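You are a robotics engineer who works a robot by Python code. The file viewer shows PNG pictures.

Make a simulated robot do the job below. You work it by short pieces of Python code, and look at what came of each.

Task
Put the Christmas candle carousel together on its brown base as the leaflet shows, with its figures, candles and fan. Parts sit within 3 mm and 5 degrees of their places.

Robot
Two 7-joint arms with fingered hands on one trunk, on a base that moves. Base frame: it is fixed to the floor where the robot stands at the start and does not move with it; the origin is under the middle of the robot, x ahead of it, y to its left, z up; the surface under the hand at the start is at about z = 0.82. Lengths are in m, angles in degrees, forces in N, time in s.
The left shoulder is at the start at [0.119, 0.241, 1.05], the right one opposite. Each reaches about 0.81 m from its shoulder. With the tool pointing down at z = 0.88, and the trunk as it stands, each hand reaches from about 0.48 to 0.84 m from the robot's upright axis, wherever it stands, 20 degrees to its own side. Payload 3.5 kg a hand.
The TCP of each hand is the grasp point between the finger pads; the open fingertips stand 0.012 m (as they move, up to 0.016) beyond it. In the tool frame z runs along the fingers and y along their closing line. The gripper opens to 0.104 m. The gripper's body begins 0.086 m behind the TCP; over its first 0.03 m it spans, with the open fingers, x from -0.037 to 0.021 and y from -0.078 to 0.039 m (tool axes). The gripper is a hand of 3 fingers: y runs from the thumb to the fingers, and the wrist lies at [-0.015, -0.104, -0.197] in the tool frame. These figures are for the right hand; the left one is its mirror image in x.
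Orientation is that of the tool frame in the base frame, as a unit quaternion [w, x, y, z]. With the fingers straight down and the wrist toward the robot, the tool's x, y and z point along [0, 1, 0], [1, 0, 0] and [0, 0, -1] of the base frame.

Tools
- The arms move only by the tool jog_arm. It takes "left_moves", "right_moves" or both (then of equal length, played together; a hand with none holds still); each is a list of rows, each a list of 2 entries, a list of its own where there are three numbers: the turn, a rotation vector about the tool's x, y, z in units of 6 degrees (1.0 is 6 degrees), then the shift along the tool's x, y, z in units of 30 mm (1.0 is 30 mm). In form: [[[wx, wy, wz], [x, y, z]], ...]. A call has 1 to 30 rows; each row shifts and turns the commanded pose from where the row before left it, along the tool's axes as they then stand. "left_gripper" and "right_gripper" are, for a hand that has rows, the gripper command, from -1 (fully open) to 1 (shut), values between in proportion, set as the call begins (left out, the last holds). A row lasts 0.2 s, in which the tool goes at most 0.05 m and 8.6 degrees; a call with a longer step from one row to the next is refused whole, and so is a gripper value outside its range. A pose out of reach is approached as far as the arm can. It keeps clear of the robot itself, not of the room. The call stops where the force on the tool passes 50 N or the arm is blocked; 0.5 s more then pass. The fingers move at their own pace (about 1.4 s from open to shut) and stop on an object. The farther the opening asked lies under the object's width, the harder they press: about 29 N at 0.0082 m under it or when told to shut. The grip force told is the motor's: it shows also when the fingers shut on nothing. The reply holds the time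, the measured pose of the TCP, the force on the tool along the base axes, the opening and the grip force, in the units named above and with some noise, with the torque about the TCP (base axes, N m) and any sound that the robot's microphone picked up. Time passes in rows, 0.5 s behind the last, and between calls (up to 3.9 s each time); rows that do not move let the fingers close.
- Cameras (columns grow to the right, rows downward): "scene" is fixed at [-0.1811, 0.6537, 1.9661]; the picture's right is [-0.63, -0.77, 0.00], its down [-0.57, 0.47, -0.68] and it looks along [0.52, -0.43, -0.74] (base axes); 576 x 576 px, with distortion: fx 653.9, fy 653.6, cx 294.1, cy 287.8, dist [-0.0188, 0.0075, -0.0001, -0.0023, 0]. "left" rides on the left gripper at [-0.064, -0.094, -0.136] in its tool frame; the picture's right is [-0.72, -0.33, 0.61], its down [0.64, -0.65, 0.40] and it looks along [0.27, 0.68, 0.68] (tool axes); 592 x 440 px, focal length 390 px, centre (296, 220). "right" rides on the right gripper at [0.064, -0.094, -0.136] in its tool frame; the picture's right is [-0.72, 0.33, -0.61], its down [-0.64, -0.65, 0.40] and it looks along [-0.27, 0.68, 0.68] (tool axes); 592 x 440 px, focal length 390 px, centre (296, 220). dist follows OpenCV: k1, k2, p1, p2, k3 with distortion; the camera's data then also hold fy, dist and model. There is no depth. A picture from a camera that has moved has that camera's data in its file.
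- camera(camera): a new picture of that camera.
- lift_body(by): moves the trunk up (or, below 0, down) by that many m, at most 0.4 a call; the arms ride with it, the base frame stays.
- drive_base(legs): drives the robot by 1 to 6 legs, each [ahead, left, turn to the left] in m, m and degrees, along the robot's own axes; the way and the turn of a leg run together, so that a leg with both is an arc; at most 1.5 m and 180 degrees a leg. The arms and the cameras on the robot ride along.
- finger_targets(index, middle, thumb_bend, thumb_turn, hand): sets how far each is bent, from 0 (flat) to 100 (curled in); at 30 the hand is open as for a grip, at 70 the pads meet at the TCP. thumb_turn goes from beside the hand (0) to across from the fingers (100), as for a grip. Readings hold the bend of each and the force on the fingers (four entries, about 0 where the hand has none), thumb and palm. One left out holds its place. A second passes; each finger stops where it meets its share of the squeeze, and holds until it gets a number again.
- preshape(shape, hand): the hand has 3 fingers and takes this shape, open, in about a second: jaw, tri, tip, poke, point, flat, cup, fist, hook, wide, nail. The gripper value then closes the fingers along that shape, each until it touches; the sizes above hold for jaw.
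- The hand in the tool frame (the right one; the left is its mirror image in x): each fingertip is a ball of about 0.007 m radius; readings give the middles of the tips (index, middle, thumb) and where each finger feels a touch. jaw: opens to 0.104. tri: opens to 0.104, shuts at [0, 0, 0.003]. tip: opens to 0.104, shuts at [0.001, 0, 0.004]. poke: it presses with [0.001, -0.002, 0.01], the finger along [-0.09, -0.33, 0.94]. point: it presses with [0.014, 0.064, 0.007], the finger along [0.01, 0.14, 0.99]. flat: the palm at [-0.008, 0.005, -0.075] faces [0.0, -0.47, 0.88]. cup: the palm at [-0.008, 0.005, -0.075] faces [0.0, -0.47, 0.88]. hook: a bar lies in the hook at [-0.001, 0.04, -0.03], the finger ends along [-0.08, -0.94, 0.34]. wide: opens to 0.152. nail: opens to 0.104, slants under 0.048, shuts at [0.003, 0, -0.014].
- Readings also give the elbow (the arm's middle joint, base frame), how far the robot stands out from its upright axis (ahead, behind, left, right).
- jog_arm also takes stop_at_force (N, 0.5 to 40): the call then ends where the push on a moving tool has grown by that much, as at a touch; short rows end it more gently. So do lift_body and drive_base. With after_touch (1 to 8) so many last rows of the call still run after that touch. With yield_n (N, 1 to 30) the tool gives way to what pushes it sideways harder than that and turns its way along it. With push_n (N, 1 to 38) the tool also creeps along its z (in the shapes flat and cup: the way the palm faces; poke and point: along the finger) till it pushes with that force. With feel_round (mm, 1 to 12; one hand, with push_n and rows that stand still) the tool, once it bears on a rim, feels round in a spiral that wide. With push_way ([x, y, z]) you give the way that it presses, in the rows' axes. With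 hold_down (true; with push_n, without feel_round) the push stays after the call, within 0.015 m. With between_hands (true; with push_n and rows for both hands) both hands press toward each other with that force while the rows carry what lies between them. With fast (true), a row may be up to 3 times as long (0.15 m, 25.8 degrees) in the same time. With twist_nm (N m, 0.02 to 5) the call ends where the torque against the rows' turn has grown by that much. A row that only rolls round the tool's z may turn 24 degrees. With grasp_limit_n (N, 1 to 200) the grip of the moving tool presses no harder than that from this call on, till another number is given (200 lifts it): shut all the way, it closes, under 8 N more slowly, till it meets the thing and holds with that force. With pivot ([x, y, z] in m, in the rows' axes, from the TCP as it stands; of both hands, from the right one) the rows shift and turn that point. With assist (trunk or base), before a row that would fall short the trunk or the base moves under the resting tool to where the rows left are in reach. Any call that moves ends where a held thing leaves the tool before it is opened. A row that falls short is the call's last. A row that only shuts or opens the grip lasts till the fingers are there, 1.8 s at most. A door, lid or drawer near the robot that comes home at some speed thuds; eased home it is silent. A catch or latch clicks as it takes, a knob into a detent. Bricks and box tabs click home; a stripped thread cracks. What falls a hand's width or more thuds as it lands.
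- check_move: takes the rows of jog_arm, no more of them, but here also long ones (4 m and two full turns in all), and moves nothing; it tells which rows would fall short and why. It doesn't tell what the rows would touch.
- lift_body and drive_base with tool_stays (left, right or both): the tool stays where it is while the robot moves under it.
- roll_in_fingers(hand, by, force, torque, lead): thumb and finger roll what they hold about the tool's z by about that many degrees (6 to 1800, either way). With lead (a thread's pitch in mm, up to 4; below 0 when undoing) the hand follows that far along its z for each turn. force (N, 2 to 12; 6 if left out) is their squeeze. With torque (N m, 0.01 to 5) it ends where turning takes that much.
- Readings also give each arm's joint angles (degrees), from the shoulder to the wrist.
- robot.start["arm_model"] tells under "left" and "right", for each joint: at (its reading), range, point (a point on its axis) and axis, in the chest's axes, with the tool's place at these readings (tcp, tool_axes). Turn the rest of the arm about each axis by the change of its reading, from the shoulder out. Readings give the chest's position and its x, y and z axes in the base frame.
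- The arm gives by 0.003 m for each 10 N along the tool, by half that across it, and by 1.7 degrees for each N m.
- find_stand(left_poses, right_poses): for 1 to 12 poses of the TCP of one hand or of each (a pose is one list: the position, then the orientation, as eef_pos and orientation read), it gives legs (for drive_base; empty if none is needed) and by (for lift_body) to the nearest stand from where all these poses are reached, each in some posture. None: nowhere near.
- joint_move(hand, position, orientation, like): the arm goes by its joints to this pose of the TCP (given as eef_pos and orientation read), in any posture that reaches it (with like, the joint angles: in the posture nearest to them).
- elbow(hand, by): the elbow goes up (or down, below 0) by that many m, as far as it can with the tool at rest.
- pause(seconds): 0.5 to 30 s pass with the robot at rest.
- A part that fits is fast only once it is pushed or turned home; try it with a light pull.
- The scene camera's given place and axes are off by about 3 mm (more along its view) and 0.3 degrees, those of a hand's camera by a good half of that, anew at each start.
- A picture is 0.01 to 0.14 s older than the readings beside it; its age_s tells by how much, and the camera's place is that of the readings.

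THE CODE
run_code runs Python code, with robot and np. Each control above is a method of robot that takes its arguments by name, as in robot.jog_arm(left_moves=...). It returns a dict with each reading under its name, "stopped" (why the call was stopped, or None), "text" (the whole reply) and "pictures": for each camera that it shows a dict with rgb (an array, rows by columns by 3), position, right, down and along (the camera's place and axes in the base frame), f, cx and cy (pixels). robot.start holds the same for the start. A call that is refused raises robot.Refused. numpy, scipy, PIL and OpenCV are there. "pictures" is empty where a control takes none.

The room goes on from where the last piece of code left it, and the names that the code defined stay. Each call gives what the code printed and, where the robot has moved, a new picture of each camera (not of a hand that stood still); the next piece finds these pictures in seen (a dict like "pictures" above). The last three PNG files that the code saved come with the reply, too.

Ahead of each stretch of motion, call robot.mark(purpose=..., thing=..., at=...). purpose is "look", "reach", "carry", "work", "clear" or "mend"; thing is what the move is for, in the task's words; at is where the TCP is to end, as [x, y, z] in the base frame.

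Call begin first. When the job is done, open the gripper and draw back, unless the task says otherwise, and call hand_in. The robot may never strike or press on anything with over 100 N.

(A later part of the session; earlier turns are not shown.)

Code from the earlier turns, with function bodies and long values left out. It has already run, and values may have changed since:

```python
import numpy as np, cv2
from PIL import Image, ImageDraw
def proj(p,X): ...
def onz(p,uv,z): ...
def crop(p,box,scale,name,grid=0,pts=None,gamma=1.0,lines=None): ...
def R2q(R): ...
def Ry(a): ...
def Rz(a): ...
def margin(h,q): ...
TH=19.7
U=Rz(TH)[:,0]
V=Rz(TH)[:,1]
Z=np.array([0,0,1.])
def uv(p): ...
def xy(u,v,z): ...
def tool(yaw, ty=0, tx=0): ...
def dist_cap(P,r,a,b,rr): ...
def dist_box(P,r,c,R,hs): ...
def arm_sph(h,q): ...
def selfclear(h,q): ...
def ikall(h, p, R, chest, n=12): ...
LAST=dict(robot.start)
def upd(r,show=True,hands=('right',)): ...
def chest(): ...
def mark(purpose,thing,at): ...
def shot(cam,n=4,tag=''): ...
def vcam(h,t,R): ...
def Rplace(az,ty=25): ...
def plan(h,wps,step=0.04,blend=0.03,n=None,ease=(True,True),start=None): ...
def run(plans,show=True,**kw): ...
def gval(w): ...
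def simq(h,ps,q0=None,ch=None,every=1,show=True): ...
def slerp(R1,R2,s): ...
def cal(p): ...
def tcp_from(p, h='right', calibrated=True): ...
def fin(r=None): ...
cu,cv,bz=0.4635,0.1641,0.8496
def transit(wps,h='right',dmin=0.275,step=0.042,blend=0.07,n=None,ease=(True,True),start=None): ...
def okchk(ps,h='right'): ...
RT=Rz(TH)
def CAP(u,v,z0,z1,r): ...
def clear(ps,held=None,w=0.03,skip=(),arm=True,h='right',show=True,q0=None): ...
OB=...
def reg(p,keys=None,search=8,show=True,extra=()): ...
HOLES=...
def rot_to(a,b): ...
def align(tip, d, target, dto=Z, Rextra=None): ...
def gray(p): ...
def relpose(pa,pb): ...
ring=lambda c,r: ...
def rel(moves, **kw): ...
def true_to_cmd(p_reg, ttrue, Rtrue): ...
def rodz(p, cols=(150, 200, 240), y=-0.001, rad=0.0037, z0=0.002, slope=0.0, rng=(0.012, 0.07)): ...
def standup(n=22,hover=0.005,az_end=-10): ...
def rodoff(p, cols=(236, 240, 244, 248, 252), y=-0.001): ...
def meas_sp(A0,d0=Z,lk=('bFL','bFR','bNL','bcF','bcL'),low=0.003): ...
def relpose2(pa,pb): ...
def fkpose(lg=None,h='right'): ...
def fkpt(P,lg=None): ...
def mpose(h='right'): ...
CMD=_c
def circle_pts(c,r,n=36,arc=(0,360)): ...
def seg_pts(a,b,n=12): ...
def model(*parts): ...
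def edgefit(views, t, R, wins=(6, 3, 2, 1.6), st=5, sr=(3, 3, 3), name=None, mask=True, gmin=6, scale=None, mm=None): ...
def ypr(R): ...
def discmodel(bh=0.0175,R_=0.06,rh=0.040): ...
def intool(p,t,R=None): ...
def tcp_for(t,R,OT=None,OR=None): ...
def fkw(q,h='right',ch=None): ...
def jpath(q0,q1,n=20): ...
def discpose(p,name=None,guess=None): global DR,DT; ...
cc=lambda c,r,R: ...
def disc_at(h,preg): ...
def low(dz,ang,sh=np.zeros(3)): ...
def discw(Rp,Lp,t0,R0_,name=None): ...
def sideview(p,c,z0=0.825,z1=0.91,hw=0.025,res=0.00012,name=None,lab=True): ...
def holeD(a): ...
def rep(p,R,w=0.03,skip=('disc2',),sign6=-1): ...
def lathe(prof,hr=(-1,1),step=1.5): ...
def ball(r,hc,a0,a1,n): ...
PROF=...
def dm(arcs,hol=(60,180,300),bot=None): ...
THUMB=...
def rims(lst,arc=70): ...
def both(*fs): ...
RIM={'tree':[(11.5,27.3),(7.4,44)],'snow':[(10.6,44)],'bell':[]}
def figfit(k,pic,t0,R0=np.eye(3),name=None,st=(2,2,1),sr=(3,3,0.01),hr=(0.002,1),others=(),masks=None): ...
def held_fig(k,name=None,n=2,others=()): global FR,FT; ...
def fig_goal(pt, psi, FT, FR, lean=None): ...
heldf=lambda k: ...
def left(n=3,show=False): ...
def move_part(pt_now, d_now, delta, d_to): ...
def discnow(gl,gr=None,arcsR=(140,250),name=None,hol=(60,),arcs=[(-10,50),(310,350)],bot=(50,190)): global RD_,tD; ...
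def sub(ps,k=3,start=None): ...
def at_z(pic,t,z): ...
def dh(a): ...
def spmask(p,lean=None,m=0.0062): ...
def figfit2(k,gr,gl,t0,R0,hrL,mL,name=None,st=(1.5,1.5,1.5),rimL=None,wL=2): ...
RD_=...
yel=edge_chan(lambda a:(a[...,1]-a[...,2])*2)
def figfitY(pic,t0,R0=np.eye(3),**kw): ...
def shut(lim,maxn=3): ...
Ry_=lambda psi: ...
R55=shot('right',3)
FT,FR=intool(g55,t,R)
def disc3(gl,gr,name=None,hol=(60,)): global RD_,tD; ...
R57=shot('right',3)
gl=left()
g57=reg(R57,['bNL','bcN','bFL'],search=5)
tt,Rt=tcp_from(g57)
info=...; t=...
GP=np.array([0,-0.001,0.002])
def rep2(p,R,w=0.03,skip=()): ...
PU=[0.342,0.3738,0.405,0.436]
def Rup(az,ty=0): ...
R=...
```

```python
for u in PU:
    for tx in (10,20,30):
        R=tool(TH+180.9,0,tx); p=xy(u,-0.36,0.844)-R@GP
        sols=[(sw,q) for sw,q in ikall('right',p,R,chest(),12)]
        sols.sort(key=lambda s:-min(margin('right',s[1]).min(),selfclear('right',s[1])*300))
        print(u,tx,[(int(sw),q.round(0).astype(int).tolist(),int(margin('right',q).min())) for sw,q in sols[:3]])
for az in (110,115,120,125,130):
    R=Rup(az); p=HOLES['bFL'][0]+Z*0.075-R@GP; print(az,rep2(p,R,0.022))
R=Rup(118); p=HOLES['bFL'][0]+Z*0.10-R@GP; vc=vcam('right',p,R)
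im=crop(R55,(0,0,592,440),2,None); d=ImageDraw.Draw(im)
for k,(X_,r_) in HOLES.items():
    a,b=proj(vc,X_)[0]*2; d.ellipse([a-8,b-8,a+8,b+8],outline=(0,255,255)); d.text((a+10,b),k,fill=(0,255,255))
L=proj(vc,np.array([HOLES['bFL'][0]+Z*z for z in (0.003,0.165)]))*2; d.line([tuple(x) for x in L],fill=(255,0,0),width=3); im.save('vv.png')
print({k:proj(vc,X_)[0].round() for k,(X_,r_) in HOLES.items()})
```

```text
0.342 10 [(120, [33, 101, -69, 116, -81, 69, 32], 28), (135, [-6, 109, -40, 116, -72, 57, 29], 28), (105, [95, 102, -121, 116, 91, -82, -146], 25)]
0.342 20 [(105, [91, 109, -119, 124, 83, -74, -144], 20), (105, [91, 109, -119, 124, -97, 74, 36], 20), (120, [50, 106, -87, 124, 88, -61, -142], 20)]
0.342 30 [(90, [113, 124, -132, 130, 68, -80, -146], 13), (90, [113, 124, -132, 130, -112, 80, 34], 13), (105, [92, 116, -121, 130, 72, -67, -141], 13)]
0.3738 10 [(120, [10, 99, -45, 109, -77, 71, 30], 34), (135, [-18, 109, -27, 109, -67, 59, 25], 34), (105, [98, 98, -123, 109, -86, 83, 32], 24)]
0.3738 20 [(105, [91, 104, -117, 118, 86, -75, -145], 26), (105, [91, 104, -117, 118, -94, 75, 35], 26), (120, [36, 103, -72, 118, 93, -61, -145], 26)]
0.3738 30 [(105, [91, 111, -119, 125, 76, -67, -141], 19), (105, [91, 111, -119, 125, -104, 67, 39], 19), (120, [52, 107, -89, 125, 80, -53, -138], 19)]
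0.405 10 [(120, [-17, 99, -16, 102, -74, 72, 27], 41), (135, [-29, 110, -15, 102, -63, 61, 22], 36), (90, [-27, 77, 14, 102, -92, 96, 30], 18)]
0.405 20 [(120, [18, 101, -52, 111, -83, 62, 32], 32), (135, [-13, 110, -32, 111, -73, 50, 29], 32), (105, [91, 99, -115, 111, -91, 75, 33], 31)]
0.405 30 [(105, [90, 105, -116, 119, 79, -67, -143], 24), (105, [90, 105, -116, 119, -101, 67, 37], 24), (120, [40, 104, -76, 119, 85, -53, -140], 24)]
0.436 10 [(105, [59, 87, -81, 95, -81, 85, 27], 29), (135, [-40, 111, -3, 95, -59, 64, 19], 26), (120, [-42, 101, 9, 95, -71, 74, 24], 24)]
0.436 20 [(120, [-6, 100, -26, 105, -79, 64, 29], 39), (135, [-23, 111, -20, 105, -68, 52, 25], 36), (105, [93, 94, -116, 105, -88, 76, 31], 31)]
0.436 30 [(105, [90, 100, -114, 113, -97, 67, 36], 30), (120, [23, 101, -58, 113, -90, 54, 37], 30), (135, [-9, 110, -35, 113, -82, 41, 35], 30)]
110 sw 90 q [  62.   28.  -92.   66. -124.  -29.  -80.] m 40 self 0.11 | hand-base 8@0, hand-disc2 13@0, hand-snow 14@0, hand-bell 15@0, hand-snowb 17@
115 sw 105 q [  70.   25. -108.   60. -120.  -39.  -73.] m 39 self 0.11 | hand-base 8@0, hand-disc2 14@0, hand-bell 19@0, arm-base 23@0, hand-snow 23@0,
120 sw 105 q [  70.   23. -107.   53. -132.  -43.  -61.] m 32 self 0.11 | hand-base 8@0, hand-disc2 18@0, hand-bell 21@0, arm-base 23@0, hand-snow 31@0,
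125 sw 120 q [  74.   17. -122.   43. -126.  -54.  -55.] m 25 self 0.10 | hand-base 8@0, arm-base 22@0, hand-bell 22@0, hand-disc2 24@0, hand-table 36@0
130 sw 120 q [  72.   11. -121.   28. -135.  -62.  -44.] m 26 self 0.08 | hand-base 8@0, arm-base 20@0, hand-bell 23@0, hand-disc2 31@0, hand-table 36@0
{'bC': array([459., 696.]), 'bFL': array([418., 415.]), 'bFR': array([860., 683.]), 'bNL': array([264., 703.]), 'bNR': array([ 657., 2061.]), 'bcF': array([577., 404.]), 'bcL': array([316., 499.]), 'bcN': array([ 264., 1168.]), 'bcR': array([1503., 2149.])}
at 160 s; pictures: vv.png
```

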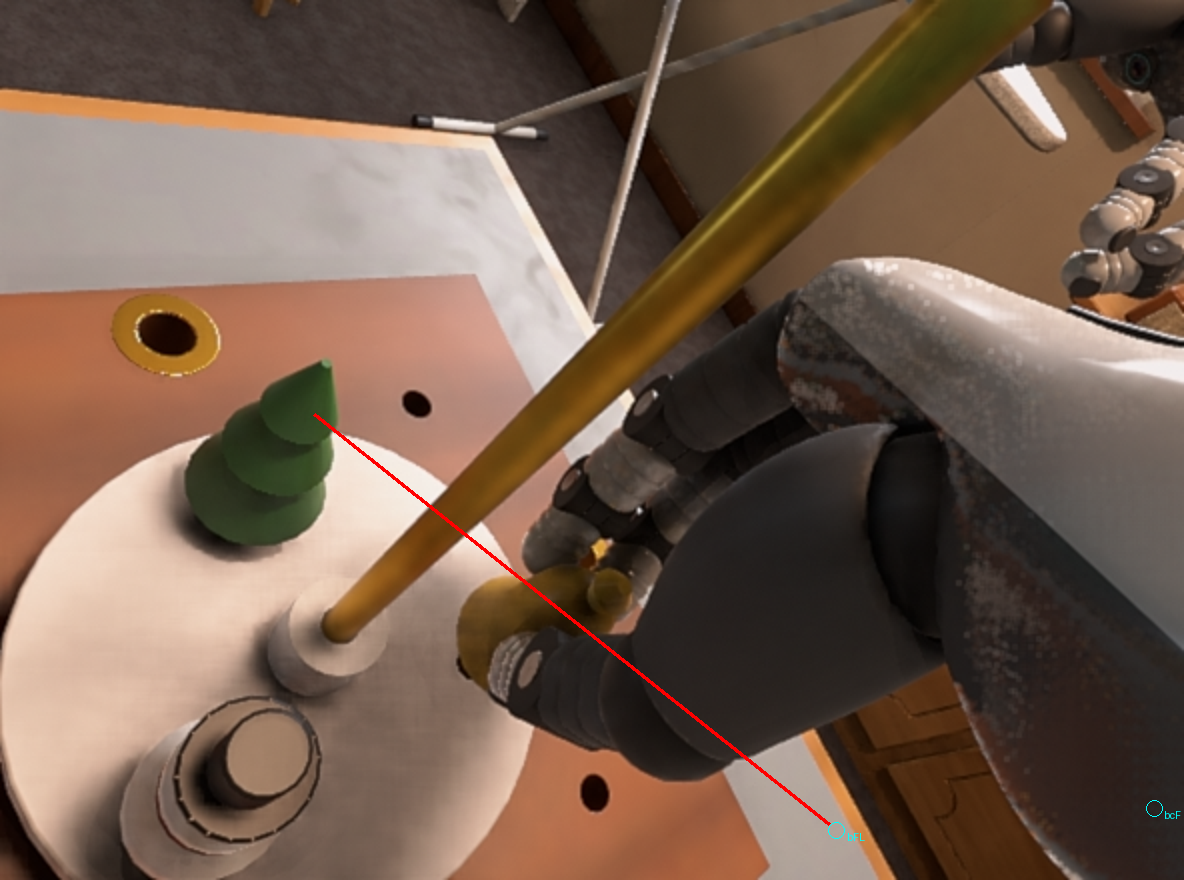

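```python
R=Rup(118); p=HOLES['bFL'][0]+Z*0.078-R@GP
for sw,q in ikall('right',p,R,chest(),12):
    if q[1]<90: print(int(sw),q.round(0),int(margin('right',q).min()),end=' '); clear([(p,R)],w=0.02,q0=q)
Rk=tool(TH+180.9,0,25); pk=xy(PU[0],-0.370,0.844)-Rk@GP
p0,R0=CMD['right']; out=xy(np.cos(np.radians(35)),np.sin(np.radians(35)),0)
wps0=[(p0+out*0.006+Z*0.02,R0),(p0+out*0.035+Z*0.07,R0)]
wps1=[(xy(0.55,0.1,0.99),R0),(xy(0.48,-0.15,0.97),slerp(R0,Rk,0.6)),(pk+Z*0.08+xy(0.02,0.03,0),Rk),(pk+Z*0.03+U*0.004,Rk)]
ps=transit(wps0+wps1,blend=0.04); print(len(ps)); qs=simq('right',ps,every=3); clear(sub(ps),w=0.03,skip=('bell',)); print(okchk(ps))
pre=(p+Z*0.035,R)
wps2=[(pk+Z*0.07,Rk),(xy(0.5,-0.2,1.02),slerp(Rk,R,0.45)),(xy(0.6,0.08,1.03),slerp(Rk,R,0.95)),(xy(0.56,0.21,1.0),R),pre]
ps2=transit(wps2,start=(pk,Rk),blend=0.05); print(len(ps2)); q2=simq('right',ps2,q0=qs[-1],every=2)
heldP=lambda s=1:[(GP+np.array([-0.095*s,0,0]),GP+np.array([0.057*s,0,0]),0.007)]
clear(ps2[1:],heldP(),w=0.012,q0=q2[1])
```

```text
-30 [ 38. -15.  25.  57.  68. -70.  -8.] 8 clear: hand-base 11@0, hand-disc2 18@0, hand-bell 22@0, arm-base 25@0, hand-snow 28@0, hand-snowb 30@0
-30 [  38.  -15.   25.   57. -112.   70.  172.] 0 clear: hand-base 11@0, hand-disc2 18@0, hand-bell 22@0, arm-base 25@0, hand-snow 28@0, hand-snowb 30@0
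-15 [ 36.  -8.  12.  57.  80. -63.  -6.] 14 clear: hand-base 11@0, hand-disc2 18@0, hand-bell 22@0, arm-base 25@0, hand-snow 28@0, hand-snowb 30@0
0 [ 35.  -1.  -2.  57.  93. -56.  -6.] 21 clear: hand-base 11@0, hand-disc2 18@0, hand-bell 22@0, arm-base 25@0, hand-snow 28@0, hand-snowb 30@0
15 [ 36.   5. -15.  57. 107. -49.  -7.] 28 clear: hand-base 11@0, hand-disc2 18@0, hand-bell 22@0, arm-base 25@0, hand-snow 28@0, hand-snowb 30@0
30 [ 39.  12. -29.  57. 123. -42. -12.] 34 clear: hand-base 11@0, hand-disc2 18@0, hand-bell 22@0, arm-base 25@0, hand-snow 28@0, hand-snowb 30@0
30 [ 39.  12. -29.  57. -57.  42. 168.] 3 clear: hand-base 11@0, hand-disc2 18@0, hand-bell 22@0, arm-base 25@0, hand-snow 28@0, hand-snowb 30@0
45 [ 43.  17. -43.  57. 142. -37. -20.] 21 clear: hand-base 11@0, hand-disc2 18@0, hand-bell 22@0, arm-base 25@0, hand-snow 28@0, hand-snowb 30@0
45 [ 43.  17. -43.  57. -38.  37. 160.] 11 clear: hand-base 11@0, hand-disc2 18@0, hand-bell 22@0, arm-base 25@0, hand-snow 28@0, hand-snowb 30@0
60 [ 49.  22. -59.  57. -15.  33. 149.] 23 clear: hand-base 11@0, hand-disc2 18@0, hand-bell 22@0, arm-base 25@0, hand-snow 28@0, hand-snowb 30@0
75 [ 56.  24. -75.  57.   9.  33. 135.] 36 clear: hand-base 11@0, hand-disc2 18@0, hand-bell 22@0, arm-base 25@0, hand-snow 28@0, hand-snowb 30@0
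90 [  63.   25.  -91.   57. -147.  -36.  -57.] 16 clear: hand-base 11@0, hand-disc2 18@0, hand-bell 22@0, arm-base 25@0, hand-snow 28@0, hand-snowb 30@0
90 [ 63.  25. -91.  57.  33.  36. 123.] 48 clear: hand-base 11@0, hand-disc2 18@0, hand-bell 22@0, arm-base 25@0, hand-snow 28@0, hand-snowb 30@0
105 [  70.   24. -108.   57. -127.  -41.  -66.] 36 clear: hand-base 11@0, hand-disc2 18@0, hand-bell 22@0, arm-base 25@0, hand-snow 28@0, hand-snowb 30@0
105 [  70.   24. -108.   57.   53.   41.  114.] 39 clear: hand-base 11@0, hand-disc2 18@0, hand-bell 22@0, arm-base 25@0, hand-snow 28@0, hand-snowb 30@0
120 [  77.   21. -124.   57. -111.  -47.  -71.] 23 clear: hand-base 11@0, hand-disc2 18@0, hand-bell 22@0, arm-base 25@0, hand-snow 28@0, hand-snowb 30@0
120 [  77.   21. -124.   57.   69.   47.  109.] 23 clear: hand-base 11@0, hand-disc2 18@0, hand-bell 22@0, arm-base 25@0, hand-snow 28@0, hand-snowb 30@0
135 [  83.   17. -139.   57.  -96.  -54.  -73.] 8 clear: hand-base 11@0, hand-disc2 18@0, hand-bell 22@0, arm-base 25@0, hand-snow 28@0, hand-snowb 30@0
135 [  83.   17. -139.   57.   84.   54.  107.] 8 clear: hand-base 11@0, hand-disc2 18@0, hand-bell 22@0, arm-base 25@0, hand-snow 28@0, hand-snowb 30@0
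20
0 [0.484 0.203 0.907] [ 73.   9. -63.  52.  91. -80. -67.] err 0.000 self 0.084 elbow [ 0.4  -0.1   1.11]
3 [0.528 0.163 0.975] [ 80.  13. -59.  49.  95. -89. -70.] err 0.000 self 0.094 elbow [ 0.42 -0.11  1.15]
6 [0.535 0.046 0.986] [ 76.  32. -57.  69.  99. -96. -74.] err 0.000 self 0.124 elbow [ 0.42 -0.21  1.14]
9 [ 0.502 -0.072  0.976] [  69.   52.  -55.   93.  101. -100.  -86.] err 0.000 self 0.150 elbow [ 0.39 -0.31  1.14]
12 [ 0.458 -0.184  0.962] [  60.   74.  -53.  112.  101.  -97. -104.] err 0.000 self 0.172 elbow [ 0.33 -0.41  1.17]
15 [ 0.394 -0.286  0.938] [  48.  102.  -60.  128.   99.  -78. -126.] err 0.000 self 0.178 elbow [ 0.23 -0.47  1.25]
18 [ 0.348 -0.363  0.887] [  43.  114.  -78.  129.   91.  -57. -143.] err 0.000 self 0.169 elbow [ 0.19 -0.47  1.3 ]
19 [ 0.344 -0.37   0.875] [  43.  114.  -80.  128.   89.  -55. -144.] err 0.000 self 0.170 elbow [ 0.19 -0.47  1.3 ]
clear: hand-posts 5@59, hand-spindle 12@0, hand-disc2 17@0, hand-tray 19@59, hand-snow 26@0, hand-snowb 31@0
True
32
0 [ 0.34  -0.37   0.862] [  42.  112.  -82.  128.   87.  -53. -142.] err 0.000 self 0.171 elbow [ 0.2  -0.47  1.29]
2 [ 0.352 -0.358  0.923] [  45.  116.  -71.  128.  100.  -67. -142.] err 0.000 self 0.168 elbow [ 0.19 -0.47  1.3 ]
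4 [ 0.379 -0.328  0.941] [  44.  103.  -58.  118.  110.  -85. -131.] err 0.000 self 0.177 elbow [ 0.23 -0.47  1.26]
6 [ 0.407 -0.299  0.959] [  46.   89.  -50.  104.  115. -102. -118.] err 0.000 self 0.179 elbow [ 0.28 -0.45  1.21]
8 [ 0.434 -0.27   0.977] [  52.   76.  -47.   89.  118. -115. -105.] err 0.000 self 0.173 elbow [ 0.32 -0.42  1.16]
10 [ 0.462 -0.241  0.995] [  79.   69.  -78.   73.  130. -115. -100.] err 0.000 self 0.168 elbow [ 0.35 -0.38  1.18]
12 [ 0.489 -0.211  1.013] [  96.   59. -108.   54.  149. -115.  -99.] err 0.000 self 0.159 elbow [ 0.39 -0.34  1.21]
14 [ 0.509 -0.174  1.021] [  96.   51. -116.   43.  164. -115.  -92.] err 0.005 self 0.151 elbow [ 0.41 -0.3   1.2 ]
15 [ 0.517 -0.152  1.022] [  90.   49. -106.   39.  164. -115.  -83.] err 0.007 self 0.149 elbow [ 0.41 -0.29  1.18]
16 [ 0.525 -0.13   1.022] [  85.   46.  -97.   33.  164. -115.  -76.] err 0.006 self 0.145 elbow [ 0.41 -0.28  1.17]
17 [ 0.533 -0.109  1.023] [  83.   42.  -95.   27.  164. -115.  -70.] err 0.017 self 0.139 elbow [ 0.42 -0.26  1.15]
18 [ 0.54  -0.087  1.024] [  79.   38.  -86.   21.  164. -115.  -64.] err 0.005 self 0.133 elbow [ 0.42 -0.24  1.14]
20 [ 0.556 -0.043  1.026] [  75.   37.  -76.   23.  164. -105.  -51.] err 0.000 self 0.131 elbow [ 0.41 -0.24  1.13]
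22 [ 0.571 -0.     1.027] [ 69.  40. -67.  36. 164. -88. -39.] err 0.000 self 0.134 elbow [ 0.4  -0.26  1.11]
24 [0.587 0.043 1.029] [ 63.  41. -62.  48. 164. -70. -29.] err 0.000 self 0.135 elbow [ 0.39 -0.27  1.09]
26 [0.593 0.101 1.025] [ 59.  40. -60.  60. 164. -50. -20.] err 0.000 self 0.132 elbow [ 0.39 -0.27  1.08]
28 [0.57  0.177 1.007] [ 56.  34. -61.  66. 164. -35. -20.] err 0.000 self 0.120 elbow [ 0.38 -0.24  1.05]
30 [0.539 0.224 0.973] [ 52.  27. -60.  66. 163. -28. -24.] err 0.000 self 0.106 elbow [ 0.37 -0.21  1.03]
31 [0.531 0.229 0.963] [ 50.  26. -60.  66. 163. -28. -25.] err 0.000 self 0.102 elbow [ 0.36 -0.2   1.02]
clear: held-disc2 7@30, held-base 11@30, hand-posts 26@0, hand-snow 34@30, held-posts 34@0, held-bell 38@30
at 160 s; pictures: scene
```

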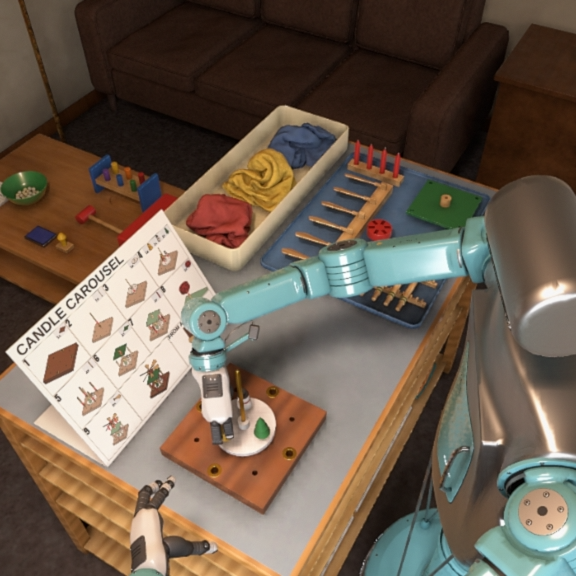

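```python
for lift in (xy(0,0,0.08),xy(0.03,0.06,0.12),xy(0.06,0.14,0.13)):
    q0=simq('right',plan('right',[(pk+lift,Rk)],start=(pk,Rk)),q0=qs[-1],show=False)[-1]
    for end in (xy(0.03,-0.03,0.09),xy(0.05,-0.12,0.10)):
        for sw,q1 in ikall('right',p+end,R,chest(),23):
            if q1[1]<90 and q1[5]<0 and q1[4]>0 and sw in (30,37.5):
                pj=jpath(q0,q1,16); P=np.array([uv(a) for a,_ in pj]); tip=np.array([uv(a+b@np.array([-0.1,0,0])) for a,b in pj])
                print(uv(lift),uv(end),sw,q0.round(0),q1.round(0),'zmin %.3f tipmin %.3f umax %.3f'%(P[:,2].min(),tip[:,2].min(),P[:,0].max()),end=' ')
                clear(pj,heldP(),w=0.012,arm=False)
```

```text
[0.   0.   0.08] [ 0.03 -0.03  0.09] 30.0 [  45.  122.  -75.  132.   97.  -61. -148.] [ 41.  18. -24.  70. 109. -43.  11.] zmin 0.886 tipmin 0.896 umax 0.561 clear: held-posts 15@4, hand-posts 26@3, held-tray 27@5, hand-tray 37@4, held-table 39@6, held-spindle 47@13
[0.   0.   0.08] [ 0.03 -0.03  0.09] 37.5 [  45.  122.  -75.  132.   97.  -61. -148.] [ 43.  21. -31.  70. 118. -39.   8.] zmin 0.882 tipmin 0.890 umax 0.561 clear: held-posts 13@4, held-tray 24@5, hand-posts 24@3, hand-tray 35@4, held-table 36@6, held-base 43@13
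[0.   0.   0.08] [ 0.05 -0.12  0.1 ] 30.0 [  45.  122.  -75.  132.   97.  -61. -148.] [ 37.  25. -14.  73. 112. -54.  12.] zmin 0.901 tipmin 0.914 umax 0.581 clear: held-posts 27@5, hand-posts 34@4, held-tray 43@5, hand-blades 45@5, hand-tray 50@4, held-blades 55@4
[0.   0.   0.08] [ 0.05 -0.12  0.1 ] 37.5 [  45.  122.  -75.  132.   97.  -61. -148.] [ 39.  29. -21.  73. 120. -49.   9.] zmin 0.897 tipmin 0.907 umax 0.581 clear: held-posts 23@5, hand-posts 31@4, held-tray 40@5, hand-tray 47@4, hand-blades 49@5, held-table 53@5
[0.03 0.06 0.12] [ 0.03 -0.03  0.09] 30.0 [  49.  113.  -61.  135.  101.  -75. -135.] [ 41.  18. -24.  70. 109. -43.  11.] zmin 0.939 tipmin 0.914 umax 0.561 clear: held-spindle 44@12, held-bell 61@15, held-disc2 61@15, held-base 62@14, hand-spindle 66@14, hand-snow 67@12
[0.03 0.06 0.12] [ 0.03 -0.03  0.09] 37.5 [  49.  113.  -61.  135.  101.  -75. -135.] [ 43.  21. -31.  70. 118. -39.   8.] zmin 0.936 tipmin 0.913 umax 0.561 clear: held-spindle 43@13, held-base 60@13, held-bell 61@15, held-disc2 61@15, hand-snow 63@12, hand-spindle 63@13
[0.03 0.06 0.12] [ 0.05 -0.12  0.1 ] 30.0 [  49.  113.  -61.  135.  101.  -75. -135.] [ 37.  25. -14.  73. 112. -54.  12.] zmin 0.952 tipmin 0.927 umax 0.581 clear: held-base 76@14, hand-leaflet 78@15, held-snow 81@15, held-posts 81@4, held-disc2 82@15, held-leaflet 83@11
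[0.03 0.06 0.12] [ 0.05 -0.12  0.1 ] 37.5 [  49.  113.  -61.  135.  101.  -75. -135.] [ 39.  29. -21.  73. 120. -49.   9.] zmin 0.948 tipmin 0.925 umax 0.581 clear: held-base 74@14, held-posts 77@4, hand-leaflet 78@15, held-snow 81@15, held-disc2 82@15, held-leaflet 85@11
[0.06 0.14 0.13] [ 0.03 -0.03  0.09] 30.0 [  54.   92.  -52.  133.   99.  -91. -116.] [ 41.  18. -24.  70. 109. -43.  11.] zmin 0.964 tipmin 0.918 umax 0.561 clear: held-spindle 20@12, hand-spindle 50@13, held-bell 61@15, held-disc2 61@15, held-base 66@15, hand-snow 68@11
[0.06 0.14 0.13] [ 0.03 -0.03  0.09] 37.5 [  54.   92.  -52.  133.   99.  -91. -116.] [ 43.  21. -31.  70. 118. -39.   8.] zmin 0.961 tipmin 0.918 umax 0.561 clear: held-spindle 17@12, hand-spindle 47@13, held-bell 61@15, held-disc2 61@15, hand-snow 64@11, held-base 66@15
[0.06 0.14 0.13] [ 0.05 -0.12  0.1 ] 30.0 [  54.   92.  -52.  133.   99.  -91. -116.] [ 37.  25. -14.  73. 112. -54.  12.] zmin 0.971 tipmin 0.928 umax 0.581 clear: held-base 76@15, hand-leaflet 78@15, held-spindle 79@12, held-snow 81@15, held-disc2 82@15, held-snowb 88@15
[0.06 0.14 0.13] [ 0.05 -0.12  0.1 ] 37.5 [  54.   92.  -52.  133.   99.  -91. -116.] [ 39.  29. -21.  73. 120. -49.   9.] zmin 0.968 tipmin 0.928 umax 0.581 clear: held-base 76@15, hand-leaflet 78@15, held-spindle 78@12, held-snow 81@15, held-disc2 82@15, held-snowb 88@15
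at 160 s; pictures: none, as the robot has not moved
```

```python
mark('clear','bell',wps0[1][0])
r=run({'right':[(p0+Z*0.0022,R0)]},show=False); print(LAST['right_ft_force'])
st=(p0+Z*0.0028,R0)
up=[(p0+Z*0.0024,R0),st]+plan('right',wps0,start=st,blend=0.02,n=4,ease=(True,False))
r=run({'right':up},right_gripper=gval(0.038)); R58=shot('right',2)
mark('reach','post',pk)
ps=transit(wps1,blend=0.04)
if okchk(ps) and clear(sub(ps),w=0.02)>0.004:
    r=run({'right':ps+[ps[-1]]},right_gripper=gval(0.018)); fin()
    R59=shot('right',4); gl=left(); c59=cal(R59); S59=shot('scene',4)
    discnow(gl,name='dd.png',hol=(),arcs=[(0,20),(200,215)]); crop(R59,(0,0,592,440),2,'r59.png')
```

```text
[-0.6, -0.2, -0.2]
t=162.0 stopped=None
  right uv [0.5083 0.2194 0.9612] F [-0.7, 0.5, 0.5] M [-0.02, 0.0, 0.03] w 0.037 gf 0.0 q [81.3, 3.0, -59.9, 39.4, 92.5, -85.2, -70.9]
  >> right joints allow a turn about the tool's z of: [180.0, 0.0]
   right n 6 meas-cmd mm [-1.4 -0.8 -0.3] deg [ 0.21 -0.08  0.26]
clear: hand-posts 5@53, hand-tray 22@53, hand-spindle 24@7, hand-table 35@53, hand-bell 44@1, hand-snow 56@7
t=166.0 stopped=None
  right uv [ 0.3443 -0.3696  0.8758] F [0.2, -0.4, -0.2] M [-0.02, -0.01, -0.01] w 0.0181 gf 0.1 q [45.2, 114.4, -82.0, 128.7, 89.0, -55.6, -143.8]
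  >> right joints allow a turn about the tool's z of: [140.0, -60.0]
   right n 19 meas-cmd mm [-0.5  0.9  0.8] deg [ 0.2  -0.23 -0.2 ]
  tips [[0.0063, 0.0166, 0.0038], [-0.0105, 0.0163, 0.003], [-0.0001, -0.0171, 0.0025]] ff [0.0, 0.0, 0.0, 0.1, 0.0, 0.0] bend [63.0, 63.0, 63.0, 100.0] touch None
disc [ 0.1 -0.1 18.1] tilt(u,v) 0.03 0.00 yaw 0.27 0.07
at 166 s; pictures: scene, right, dd.png, r59.png
```

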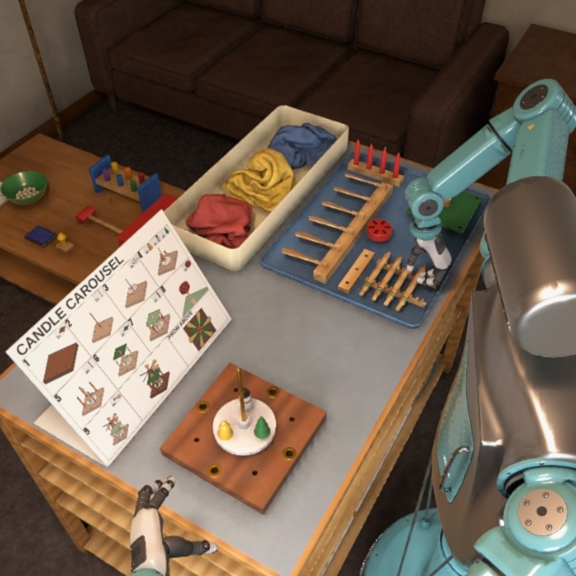

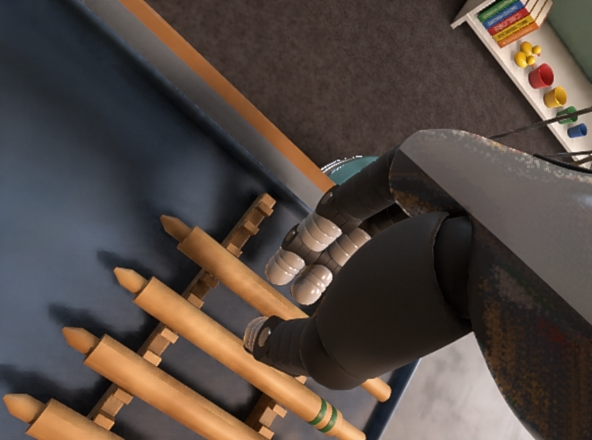

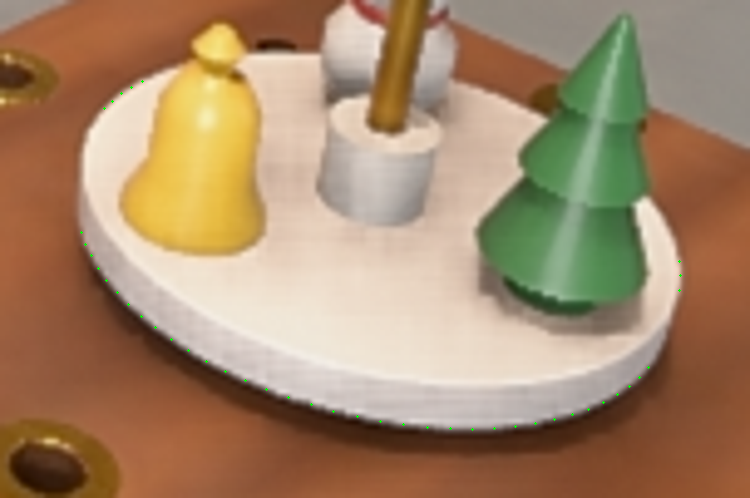

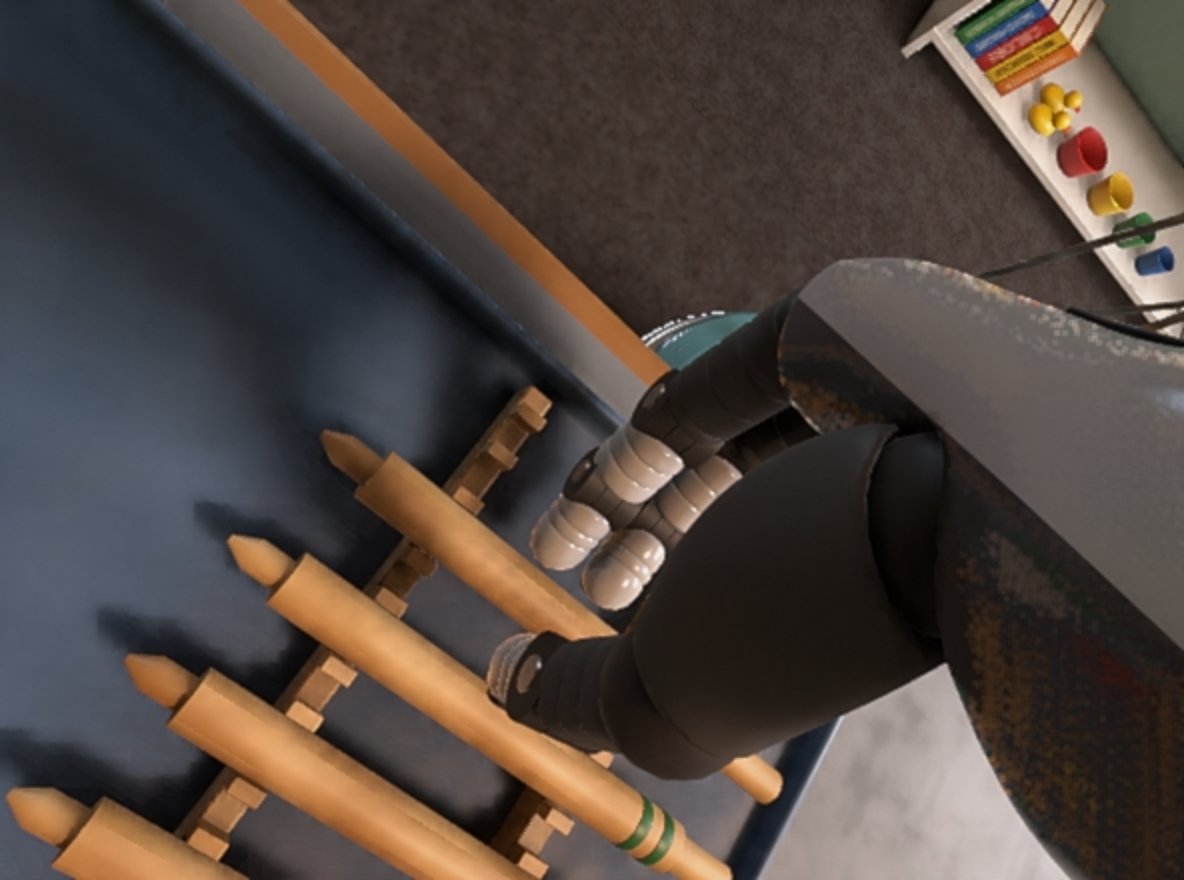

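```python
PROF['post']=[(0,0),(3.7,0),(4.55,1.0),(4.55,21.5),(7,21.5),(7,146.5),(4.5,146.5),(4.5,154),(1.3,162),(0,162)]; RIM['post']=[]
def Rax(d): return rot_to(Z,d/np.linalg.norm(d))
def postfit(views,t0,d0,name=None,st=2,sr=2,wins=(5,2.5,1.6,1.6),zfix=None):
    # views: (pic, h ranges, masks); pose is fitted about the post's middle
    pr=[(a,b-81) for a,b in PROF['post']]
    vs=[(p,lathe(pr,np.array(hr)-0.081,1.5),m) for p,hr,m in views]
    t,R,info=edgefit(vs,t0+d0*0.081,Rax(d0),wins=wins,st=st,sr=sr,name=name,scale=750,gmin=5); d=R[:,2]
    if zfix is not None:
        a,s=at_z(views[0][0],t-d*0.06,zfix); b,s2=at_z(views[0][0],t+d*0.06,zfix); t=(a+b)/2; d=(b-a)/np.linalg.norm(b-a); info['s']=(round(s,4),round(s2,4))
    return t-d*0.081,d,info
PP0={}
for i in range(3):
    t,d,info=postfit([(c59,[(-0.001,0.163)],[THUMB])],xy(PU[i]-0.001,-0.2705,0.844),xy(0.016,-1,0),name='pf%d.png'%i,zfix=0.844); PP0[i]=(t,d)
    print(i,uv(t),uv(d),'at grip',uv(t+d*0.1),info)
print('bar',[uv(onz(c59,np.array(px)/2,0.843)).round(4) for px in [(524,388),(535,385),(551,401),(543,416),(455,495),(471,515)]])
```

```text
0 [ 0.3423 -0.2691  0.844 ] [ 0.0113 -0.9999  0.    ] at grip [ 0.3434 -0.369   0.844 ] {'med': 0.22, 'n': [193], 'sd': array([0.11, 0.16, 0.48, 0.71, 1.64, 0.07]), 's': (np.float64(1.0029), np.float64(1.0004))}
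1 [ 0.3719 -0.2707  0.844 ] [ 0.0201 -0.9998  0.    ] at grip [ 0.3739 -0.3707  0.844 ] {'med': 0.2, 'n': [293], 'sd': array([0.03, 0.09, 0.32, 0.7 , 1.72, 0.06]), 's': (np.float64(0.9732), np.float64(1.0114))}
2 [ 0.4028 -0.2678  0.844 ] [ 0.02   -0.9998  0.    ] at grip [ 0.4048 -0.3677  0.844 ] {'med': 0.08, 'n': [236], 'sd': array([0.08, 0.08, 0.5 , 0.88, 1.25, 0.13]), 's': (np.float64(1.0031), np.float64(1.0061))}
bar [array([ 0.3014, -0.3999,  0.843 ]), array([ 0.2986, -0.3981,  0.843 ]), array([ 0.2989, -0.3919,  0.843 ]), array([ 0.3036, -0.3911,  0.843 ]), array([ 0.3352, -0.3964,  0.843 ]), array([ 0.3365, -0.39  ,  0.843 ])]
at 166 s; pictures: pf0.png, pf1.png, pf2.png
```

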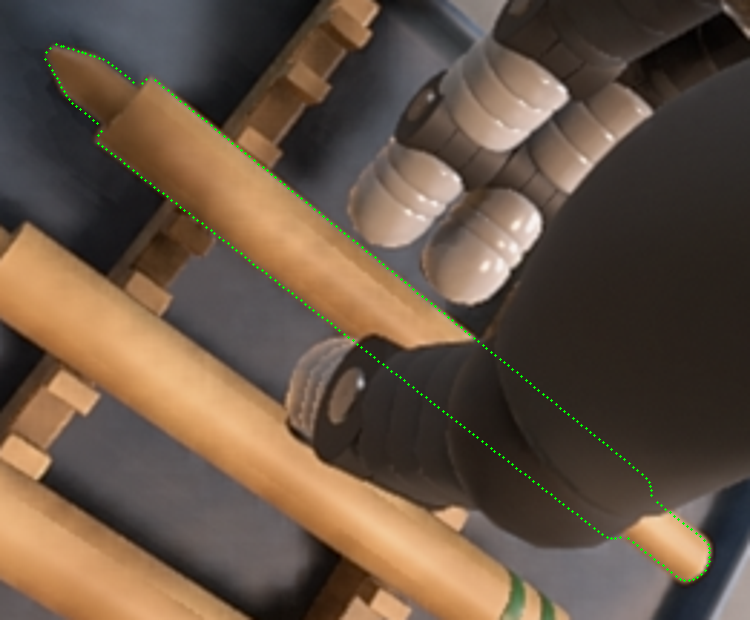

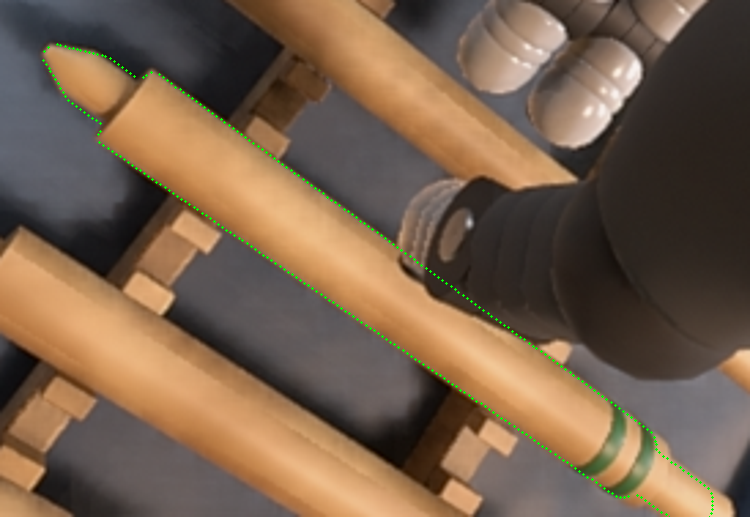

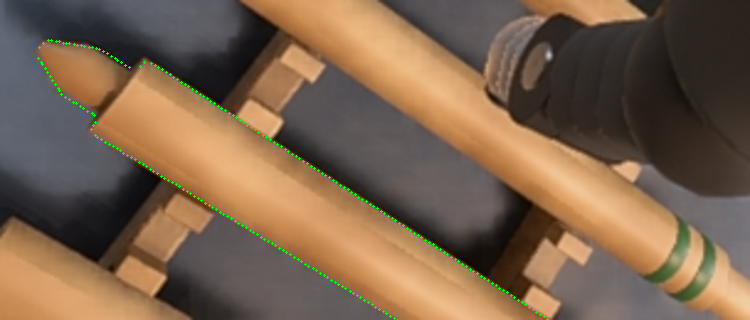

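```python
t,d=PP0[0]; yw=np.degrees(np.arctan2(d@U,-d@V)); Rk=tool(TH+180+yw,0,25); print(yw,uv(Rk[:,0]))
GP=np.array([0,-0.0012,0.0020])
g=true_to_cmd(c59,t+d*0.0995-Rk@GP,Rk); print(uv(g[0]-CMD['right'][0])*1000)
ps=plan('right',[(g[0]+Z*0.012,g[1]),g],blend=0.004,n=6)
r=run({'right':ps+[ps[-1]]},stop_at_force=2); fin()
R60=shot('right',3); c60=cal(R60)
t,d,info=postfit([(c60,[(-0.001,0.163)],[THUMB])],t,d,name='pf0.png',zfix=0.844); a=intool(c60,t+d*0.0995); print(a*1000,np.degrees(tcp_from(c60)[1].T@d),info)
```

```text
0.6501549405220601 [ 0.0113 -0.9999  0.    ]
[ -3.3366   1.88   -30.9084]
t=167.8 stopped=None
  right uv [ 0.3409 -0.3686  0.8448] F [0.9, 0.8, -0.4] M [0.02, -0.01, 0.0] w 0.0181 gf 0.0 q [43.0, 109.6, -84.7, 126.2, 84.5, -52.4, -140.6]
  >> right joints allow a turn about the tool's z of: [140.0, -110.0]
   right n 7 meas-cmd mm [-0.2  0.1  0.5] deg [ 0.01  0.   -0.08]
  tips [[0.0063, 0.0166, 0.0038], [-0.0105, 0.0163, 0.003], [-0.0001, -0.0171, 0.0025]] ff [0.1, 0.0, 0.0, 0.1, 0.1, 0.0] bend [63.0, 63.0, 63.0, 100.0] touch None
[-1.5488 -0.7073  2.7003] [57.2954  0.1563  0.1297] {'med': 0.32, 'n': [250], 'sd': array([0.06, 0.08, 0.28, 0.61, 1.51, 0.04]), 's': (np.float64(1.0097), np.float64(1.0178))}
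at 168 s; pictures: scene, right, pf0.png
```

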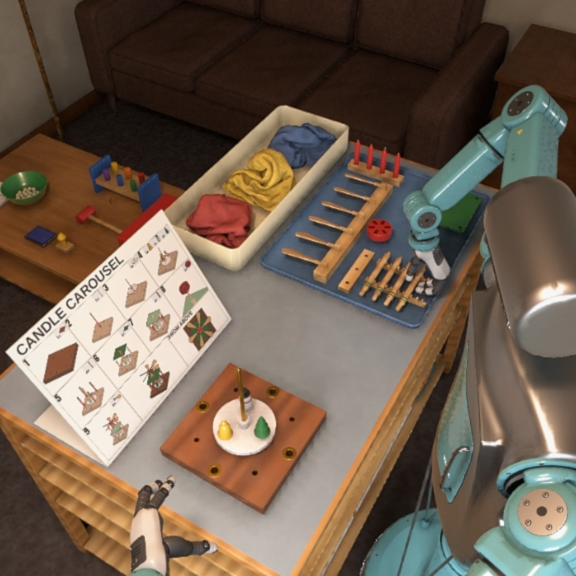

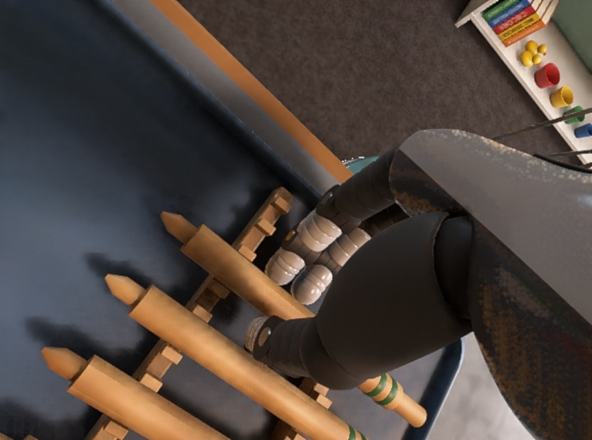

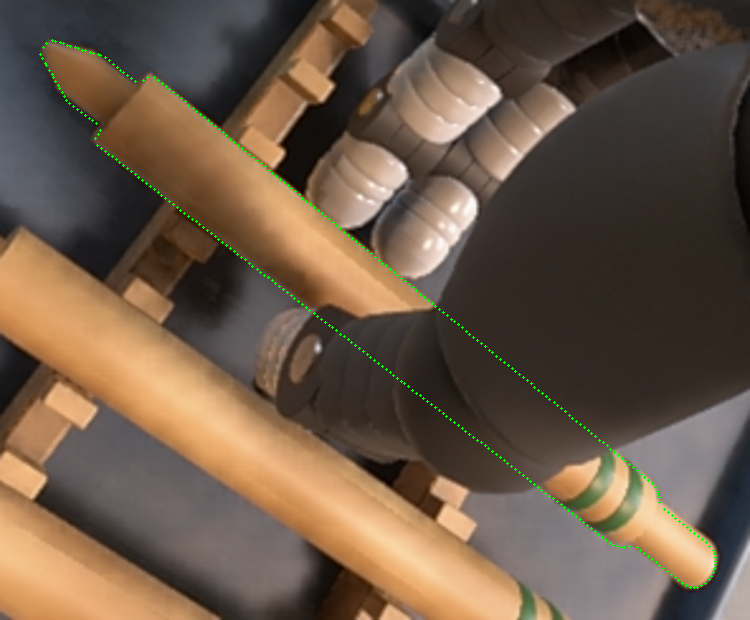

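```python
p0,R0=CMD['right']; CMD_=(p0+R0[:,2]*0.0003,R0)
r=run({'right':[CMD_]*2},right_gripper=1,grasp_limit_n=5); fin()
if LAST['right_finger_force']<2.5: r=shut(5)
PT,PD=intool(c60,t),tcp_from(c60)[1].T@d
def held_post(name=None,n=2):
    global PT,PD
    P=shot('right',n); c=cal(P); tt,Rt=tcp_from(c); t,d,info=postfit([(c,[(-0.001,0.163)],[THUMB])],tt+Rt@PT,Rt@PD,name=name,st=1.0,sr=2)
    PT,PD=intool(c,t),Rt.T@d; a=PT+PD*(-PT[0]/PD[0]); print('axis at x=0 (mm)',(a*1000).round(1),'tip',(PT*1000).round(1),'dir deg',np.degrees(PD[1:]).round(1),info['med'],info['sd']); return P
R61=held_post('pf0.png')
mark('carry','post',HOLES['bFL'][0]+Z*0.079)
if LAST['right_finger_force']>2.5:
    p0,R0=CMD['right']
    r=run({'right':[(p0+Z*z,R0) for z in (0.002,0.007,0.016)]+plan('right',[(p0+Z*0.05,R0),(p0+xy(0.03,0.06,0.12),R0)],start=(p0+Z*0.016,R0),blend=0.03,ease=(False,True))}); fin()
    R62=held_post('pf1.png')
```

```text
t=168.9 stopped=None
  right uv [ 0.3409 -0.3684  0.845 ] F [-0.4, 0.1, 0.6] M [0.0, -0.01, 0.01] w 0.0083 gf 5.2 q [43.0, 109.7, -84.7, 126.2, 84.5, -52.4, -140.6]
  >> right joints allow a turn about the tool's z of: [140.0, -110.0]
   right n 2 meas-cmd mm [-0.3 -0.2  0.9] deg [-0.04 -0.02 -0.1 ]
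  tips [[0.006, 0.011, 0.004], [-0.011, 0.0116, 0.0031], [-0.0001, -0.0144, 0.0033]] ff [3.8, 1.6, 0.1, 0.0, 5.5, 0.1] bend [67.0, 66.0, 66.0, 100.0] touch [[0.0058, 0.0059, 0.004], [-0.0103, 0.0062, 0.0042], [0.0005, -0.0087, 0.0032]]
axis at x=0 (mm) [ 0.  -1.9  0.3] tip [-99.8   0.3   0.8] dir deg [-1.3 -0.3] 0.26 [0.07 0.11 0.26 0.73 1.83 0.04]
t=171.2 stopped=None
  right uv [ 0.3701 -0.308   0.9643] F [-0.5, 0.2, -0.3] M [0.03, 0.02, -0.04] w 0.0077 gf 4.4 q [50.7, 112.6, -61.5, 135.3, 100.2, -76.3, -133.7]
  >> right joints allow a turn about the tool's z of: [140.0, -30.0]
   right n 8 meas-cmd mm [-0.6 -0.1 -0.2] deg [-0.02 -0.05 -0.1 ]
  tips [[0.0069, 0.0106, 0.0032], [-0.011, 0.0116, 0.0031], [-0.0001, -0.0144, 0.0033]] ff [3.8, 1.9, 0.1, 0.0, 5.7, 0.1] bend [67.0, 66.0, 67.0, 100.0] touch [[0.0059, 0.0057, 0.0038], [-0.0111, 0.0063, 0.004], [-0.0006, -0.008, 0.0036]]
axis at x=0 (mm) [ 0.  -0.5  2.5] tip [-99.8   1.7   2.3] dir deg [-1.3  0.1] 0.23 [0.06 0.08 0.26 0.58 1.37 0.04]
at 171 s; pictures: scene, right, pf0.png, pf1.png
```

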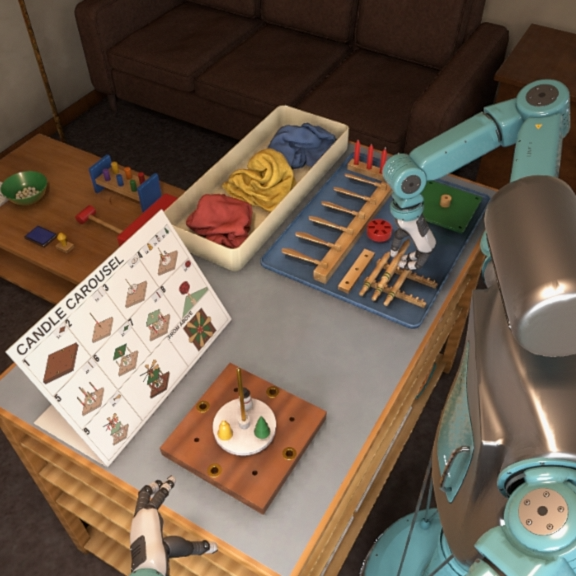

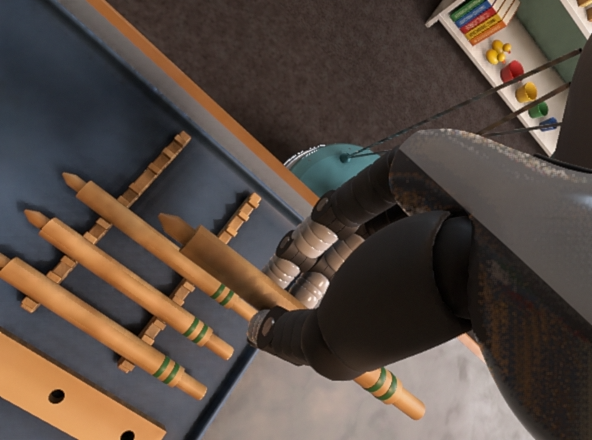

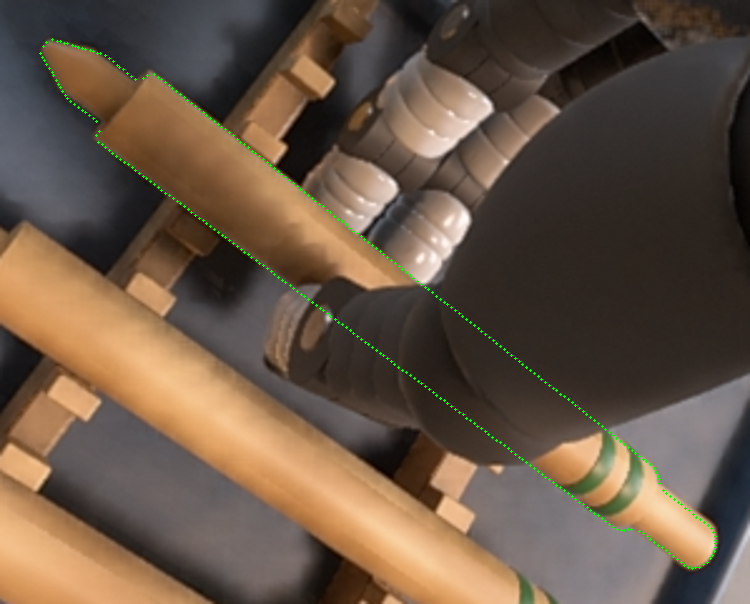

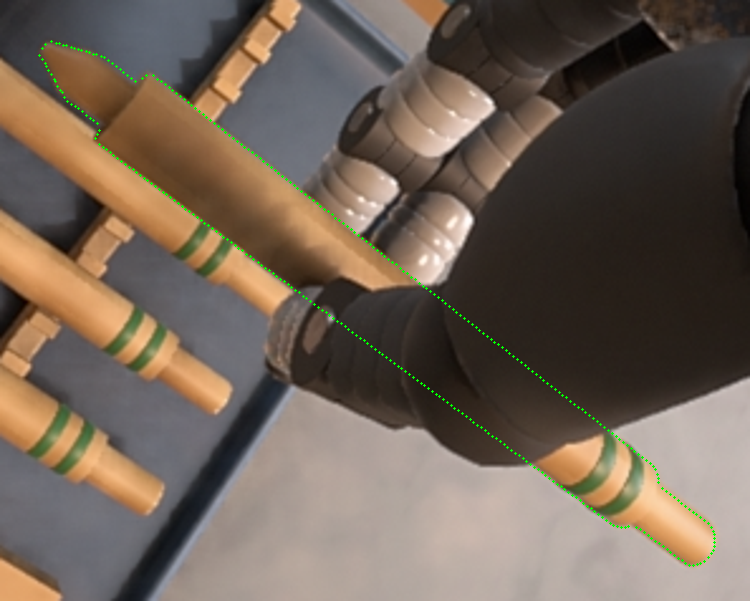

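```python
def post_goal(pt,Rnom):
    R=rot_to(Rnom@PD,Z)@Rnom; return pt-R@PT,R
heldP=lambda :[(PT+PD*0.005,PT+PD*0.155,0.007)]
qn=np.array(LAST['right_joint angles']); HL=HOLES['bFL'][0]
for end in (xy(0.02,-0.015,0.05),xy(0.015,-0.01,0.06),xy(0.01,-0.005,0.04)):
    g=post_goal(HL+end,Rup(118))
    q1=[q for sw,q in ikall('right',*g,chest(),23) if q[1]<90 and q[5]<0 and q[4]>0 and sw==30][0]
    pj=jpath(qn,q1,30); print(uv(end),q1.round(0),'zmin %.3f'%min(p[2] for p,_ in pj),end=' '); clear(pj,heldP(),w=0.012,arm=False)
    print('   arm',min(min((dist_box(P@chest()[1].T+chest()[0],r,*o[1:]) if o[0]=='b' else dist_cap(P@chest()[1].T+chest()[0],r,*o[1:])).min() for o in OB.values()) for P,r in [arm_sph('right',qn+(q1-qn)*s) for s in np.linspace(0,1,15)]))
```

```text
[ 0.02  -0.015  0.05 ] [ 40.  16. -25.  70. 109. -42.  10.] zmin 0.934 clear: held-spindle 31@24, held-disc2 41@29, held-base 46@27, hand-snow 49@23, held-bell 50@29, hand-spindle 55@26
   arm 0.09819835398151487
[ 0.015 -0.01   0.06 ] [ 40.  16. -26.  72. 107. -40.  14.] zmin 0.934 clear: held-spindle 23@24, held-disc2 46@29, held-bell 48@29, hand-spindle 48@25, hand-snow 49@23, held-base 53@26
   arm 0.09924552085424068
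[ 0.01  -0.005  0.04 ] [ 39.  15. -27.  70. 110. -40.   9.] zmin 0.929 clear: held-spindle 21@24, held-disc2 27@29, held-base 36@27, hand-snow 37@23, held-snow 44@22, held-bell 44@29
   arm 0.08523391466599768
at 171 s; pictures: none, as the robot has not moved
```

```python
g=post_goal(HL+xy(0.02,-0.012,0.035),Rup(118))
q1=[q for sw,q in ikall('right',*g,chest(),23) if q[1]<90 and q[5]<0 and q[4]>0 and sw==30][0]
def jmove(g,q1):
    r=robot.joint_move(hand='right',position=list(map(float,g[0])),orientation=R2q(g[1]),like=list(map(float,q1))); upd(r); CMD['right']=g; print('  meas-cmd',uv(mpose()[0]-g[0])*1000); return r
if clear(jpath(qn,q1,30),heldP(),w=0.012,arm=False)>0.022:
    r=jmove(g,q1); fin()
    R63=held_post('pf0.png',3); gl=left(); crop(gl,(280,60,520,300),4,'l63.png'); crop(R63,(0,0,592,440),2,'r63.png')
```

```text
clear: held-disc2 30@29, held-base 32@28, held-spindle 33@24, hand-snow 45@23, held-bell 51@29, held-snow 51@22
Traceback (most recent call last):
  File "code145", line 6, in <module>
    r=jmove(g,q1); fin()
  File "code145", line 4, in jmove
    r=robot.joint_move(hand='right',position=list(map(float,g[0])),orientation=R2q(g[1]),like=list(map(float,q1))); upd(r); CMD['right']=g; print('  meas-cmd',uv(mpose()[0]-g[0])*1000); return r
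Refused: it found no way there; nothing moved
at 171 s; pictures: scene
```

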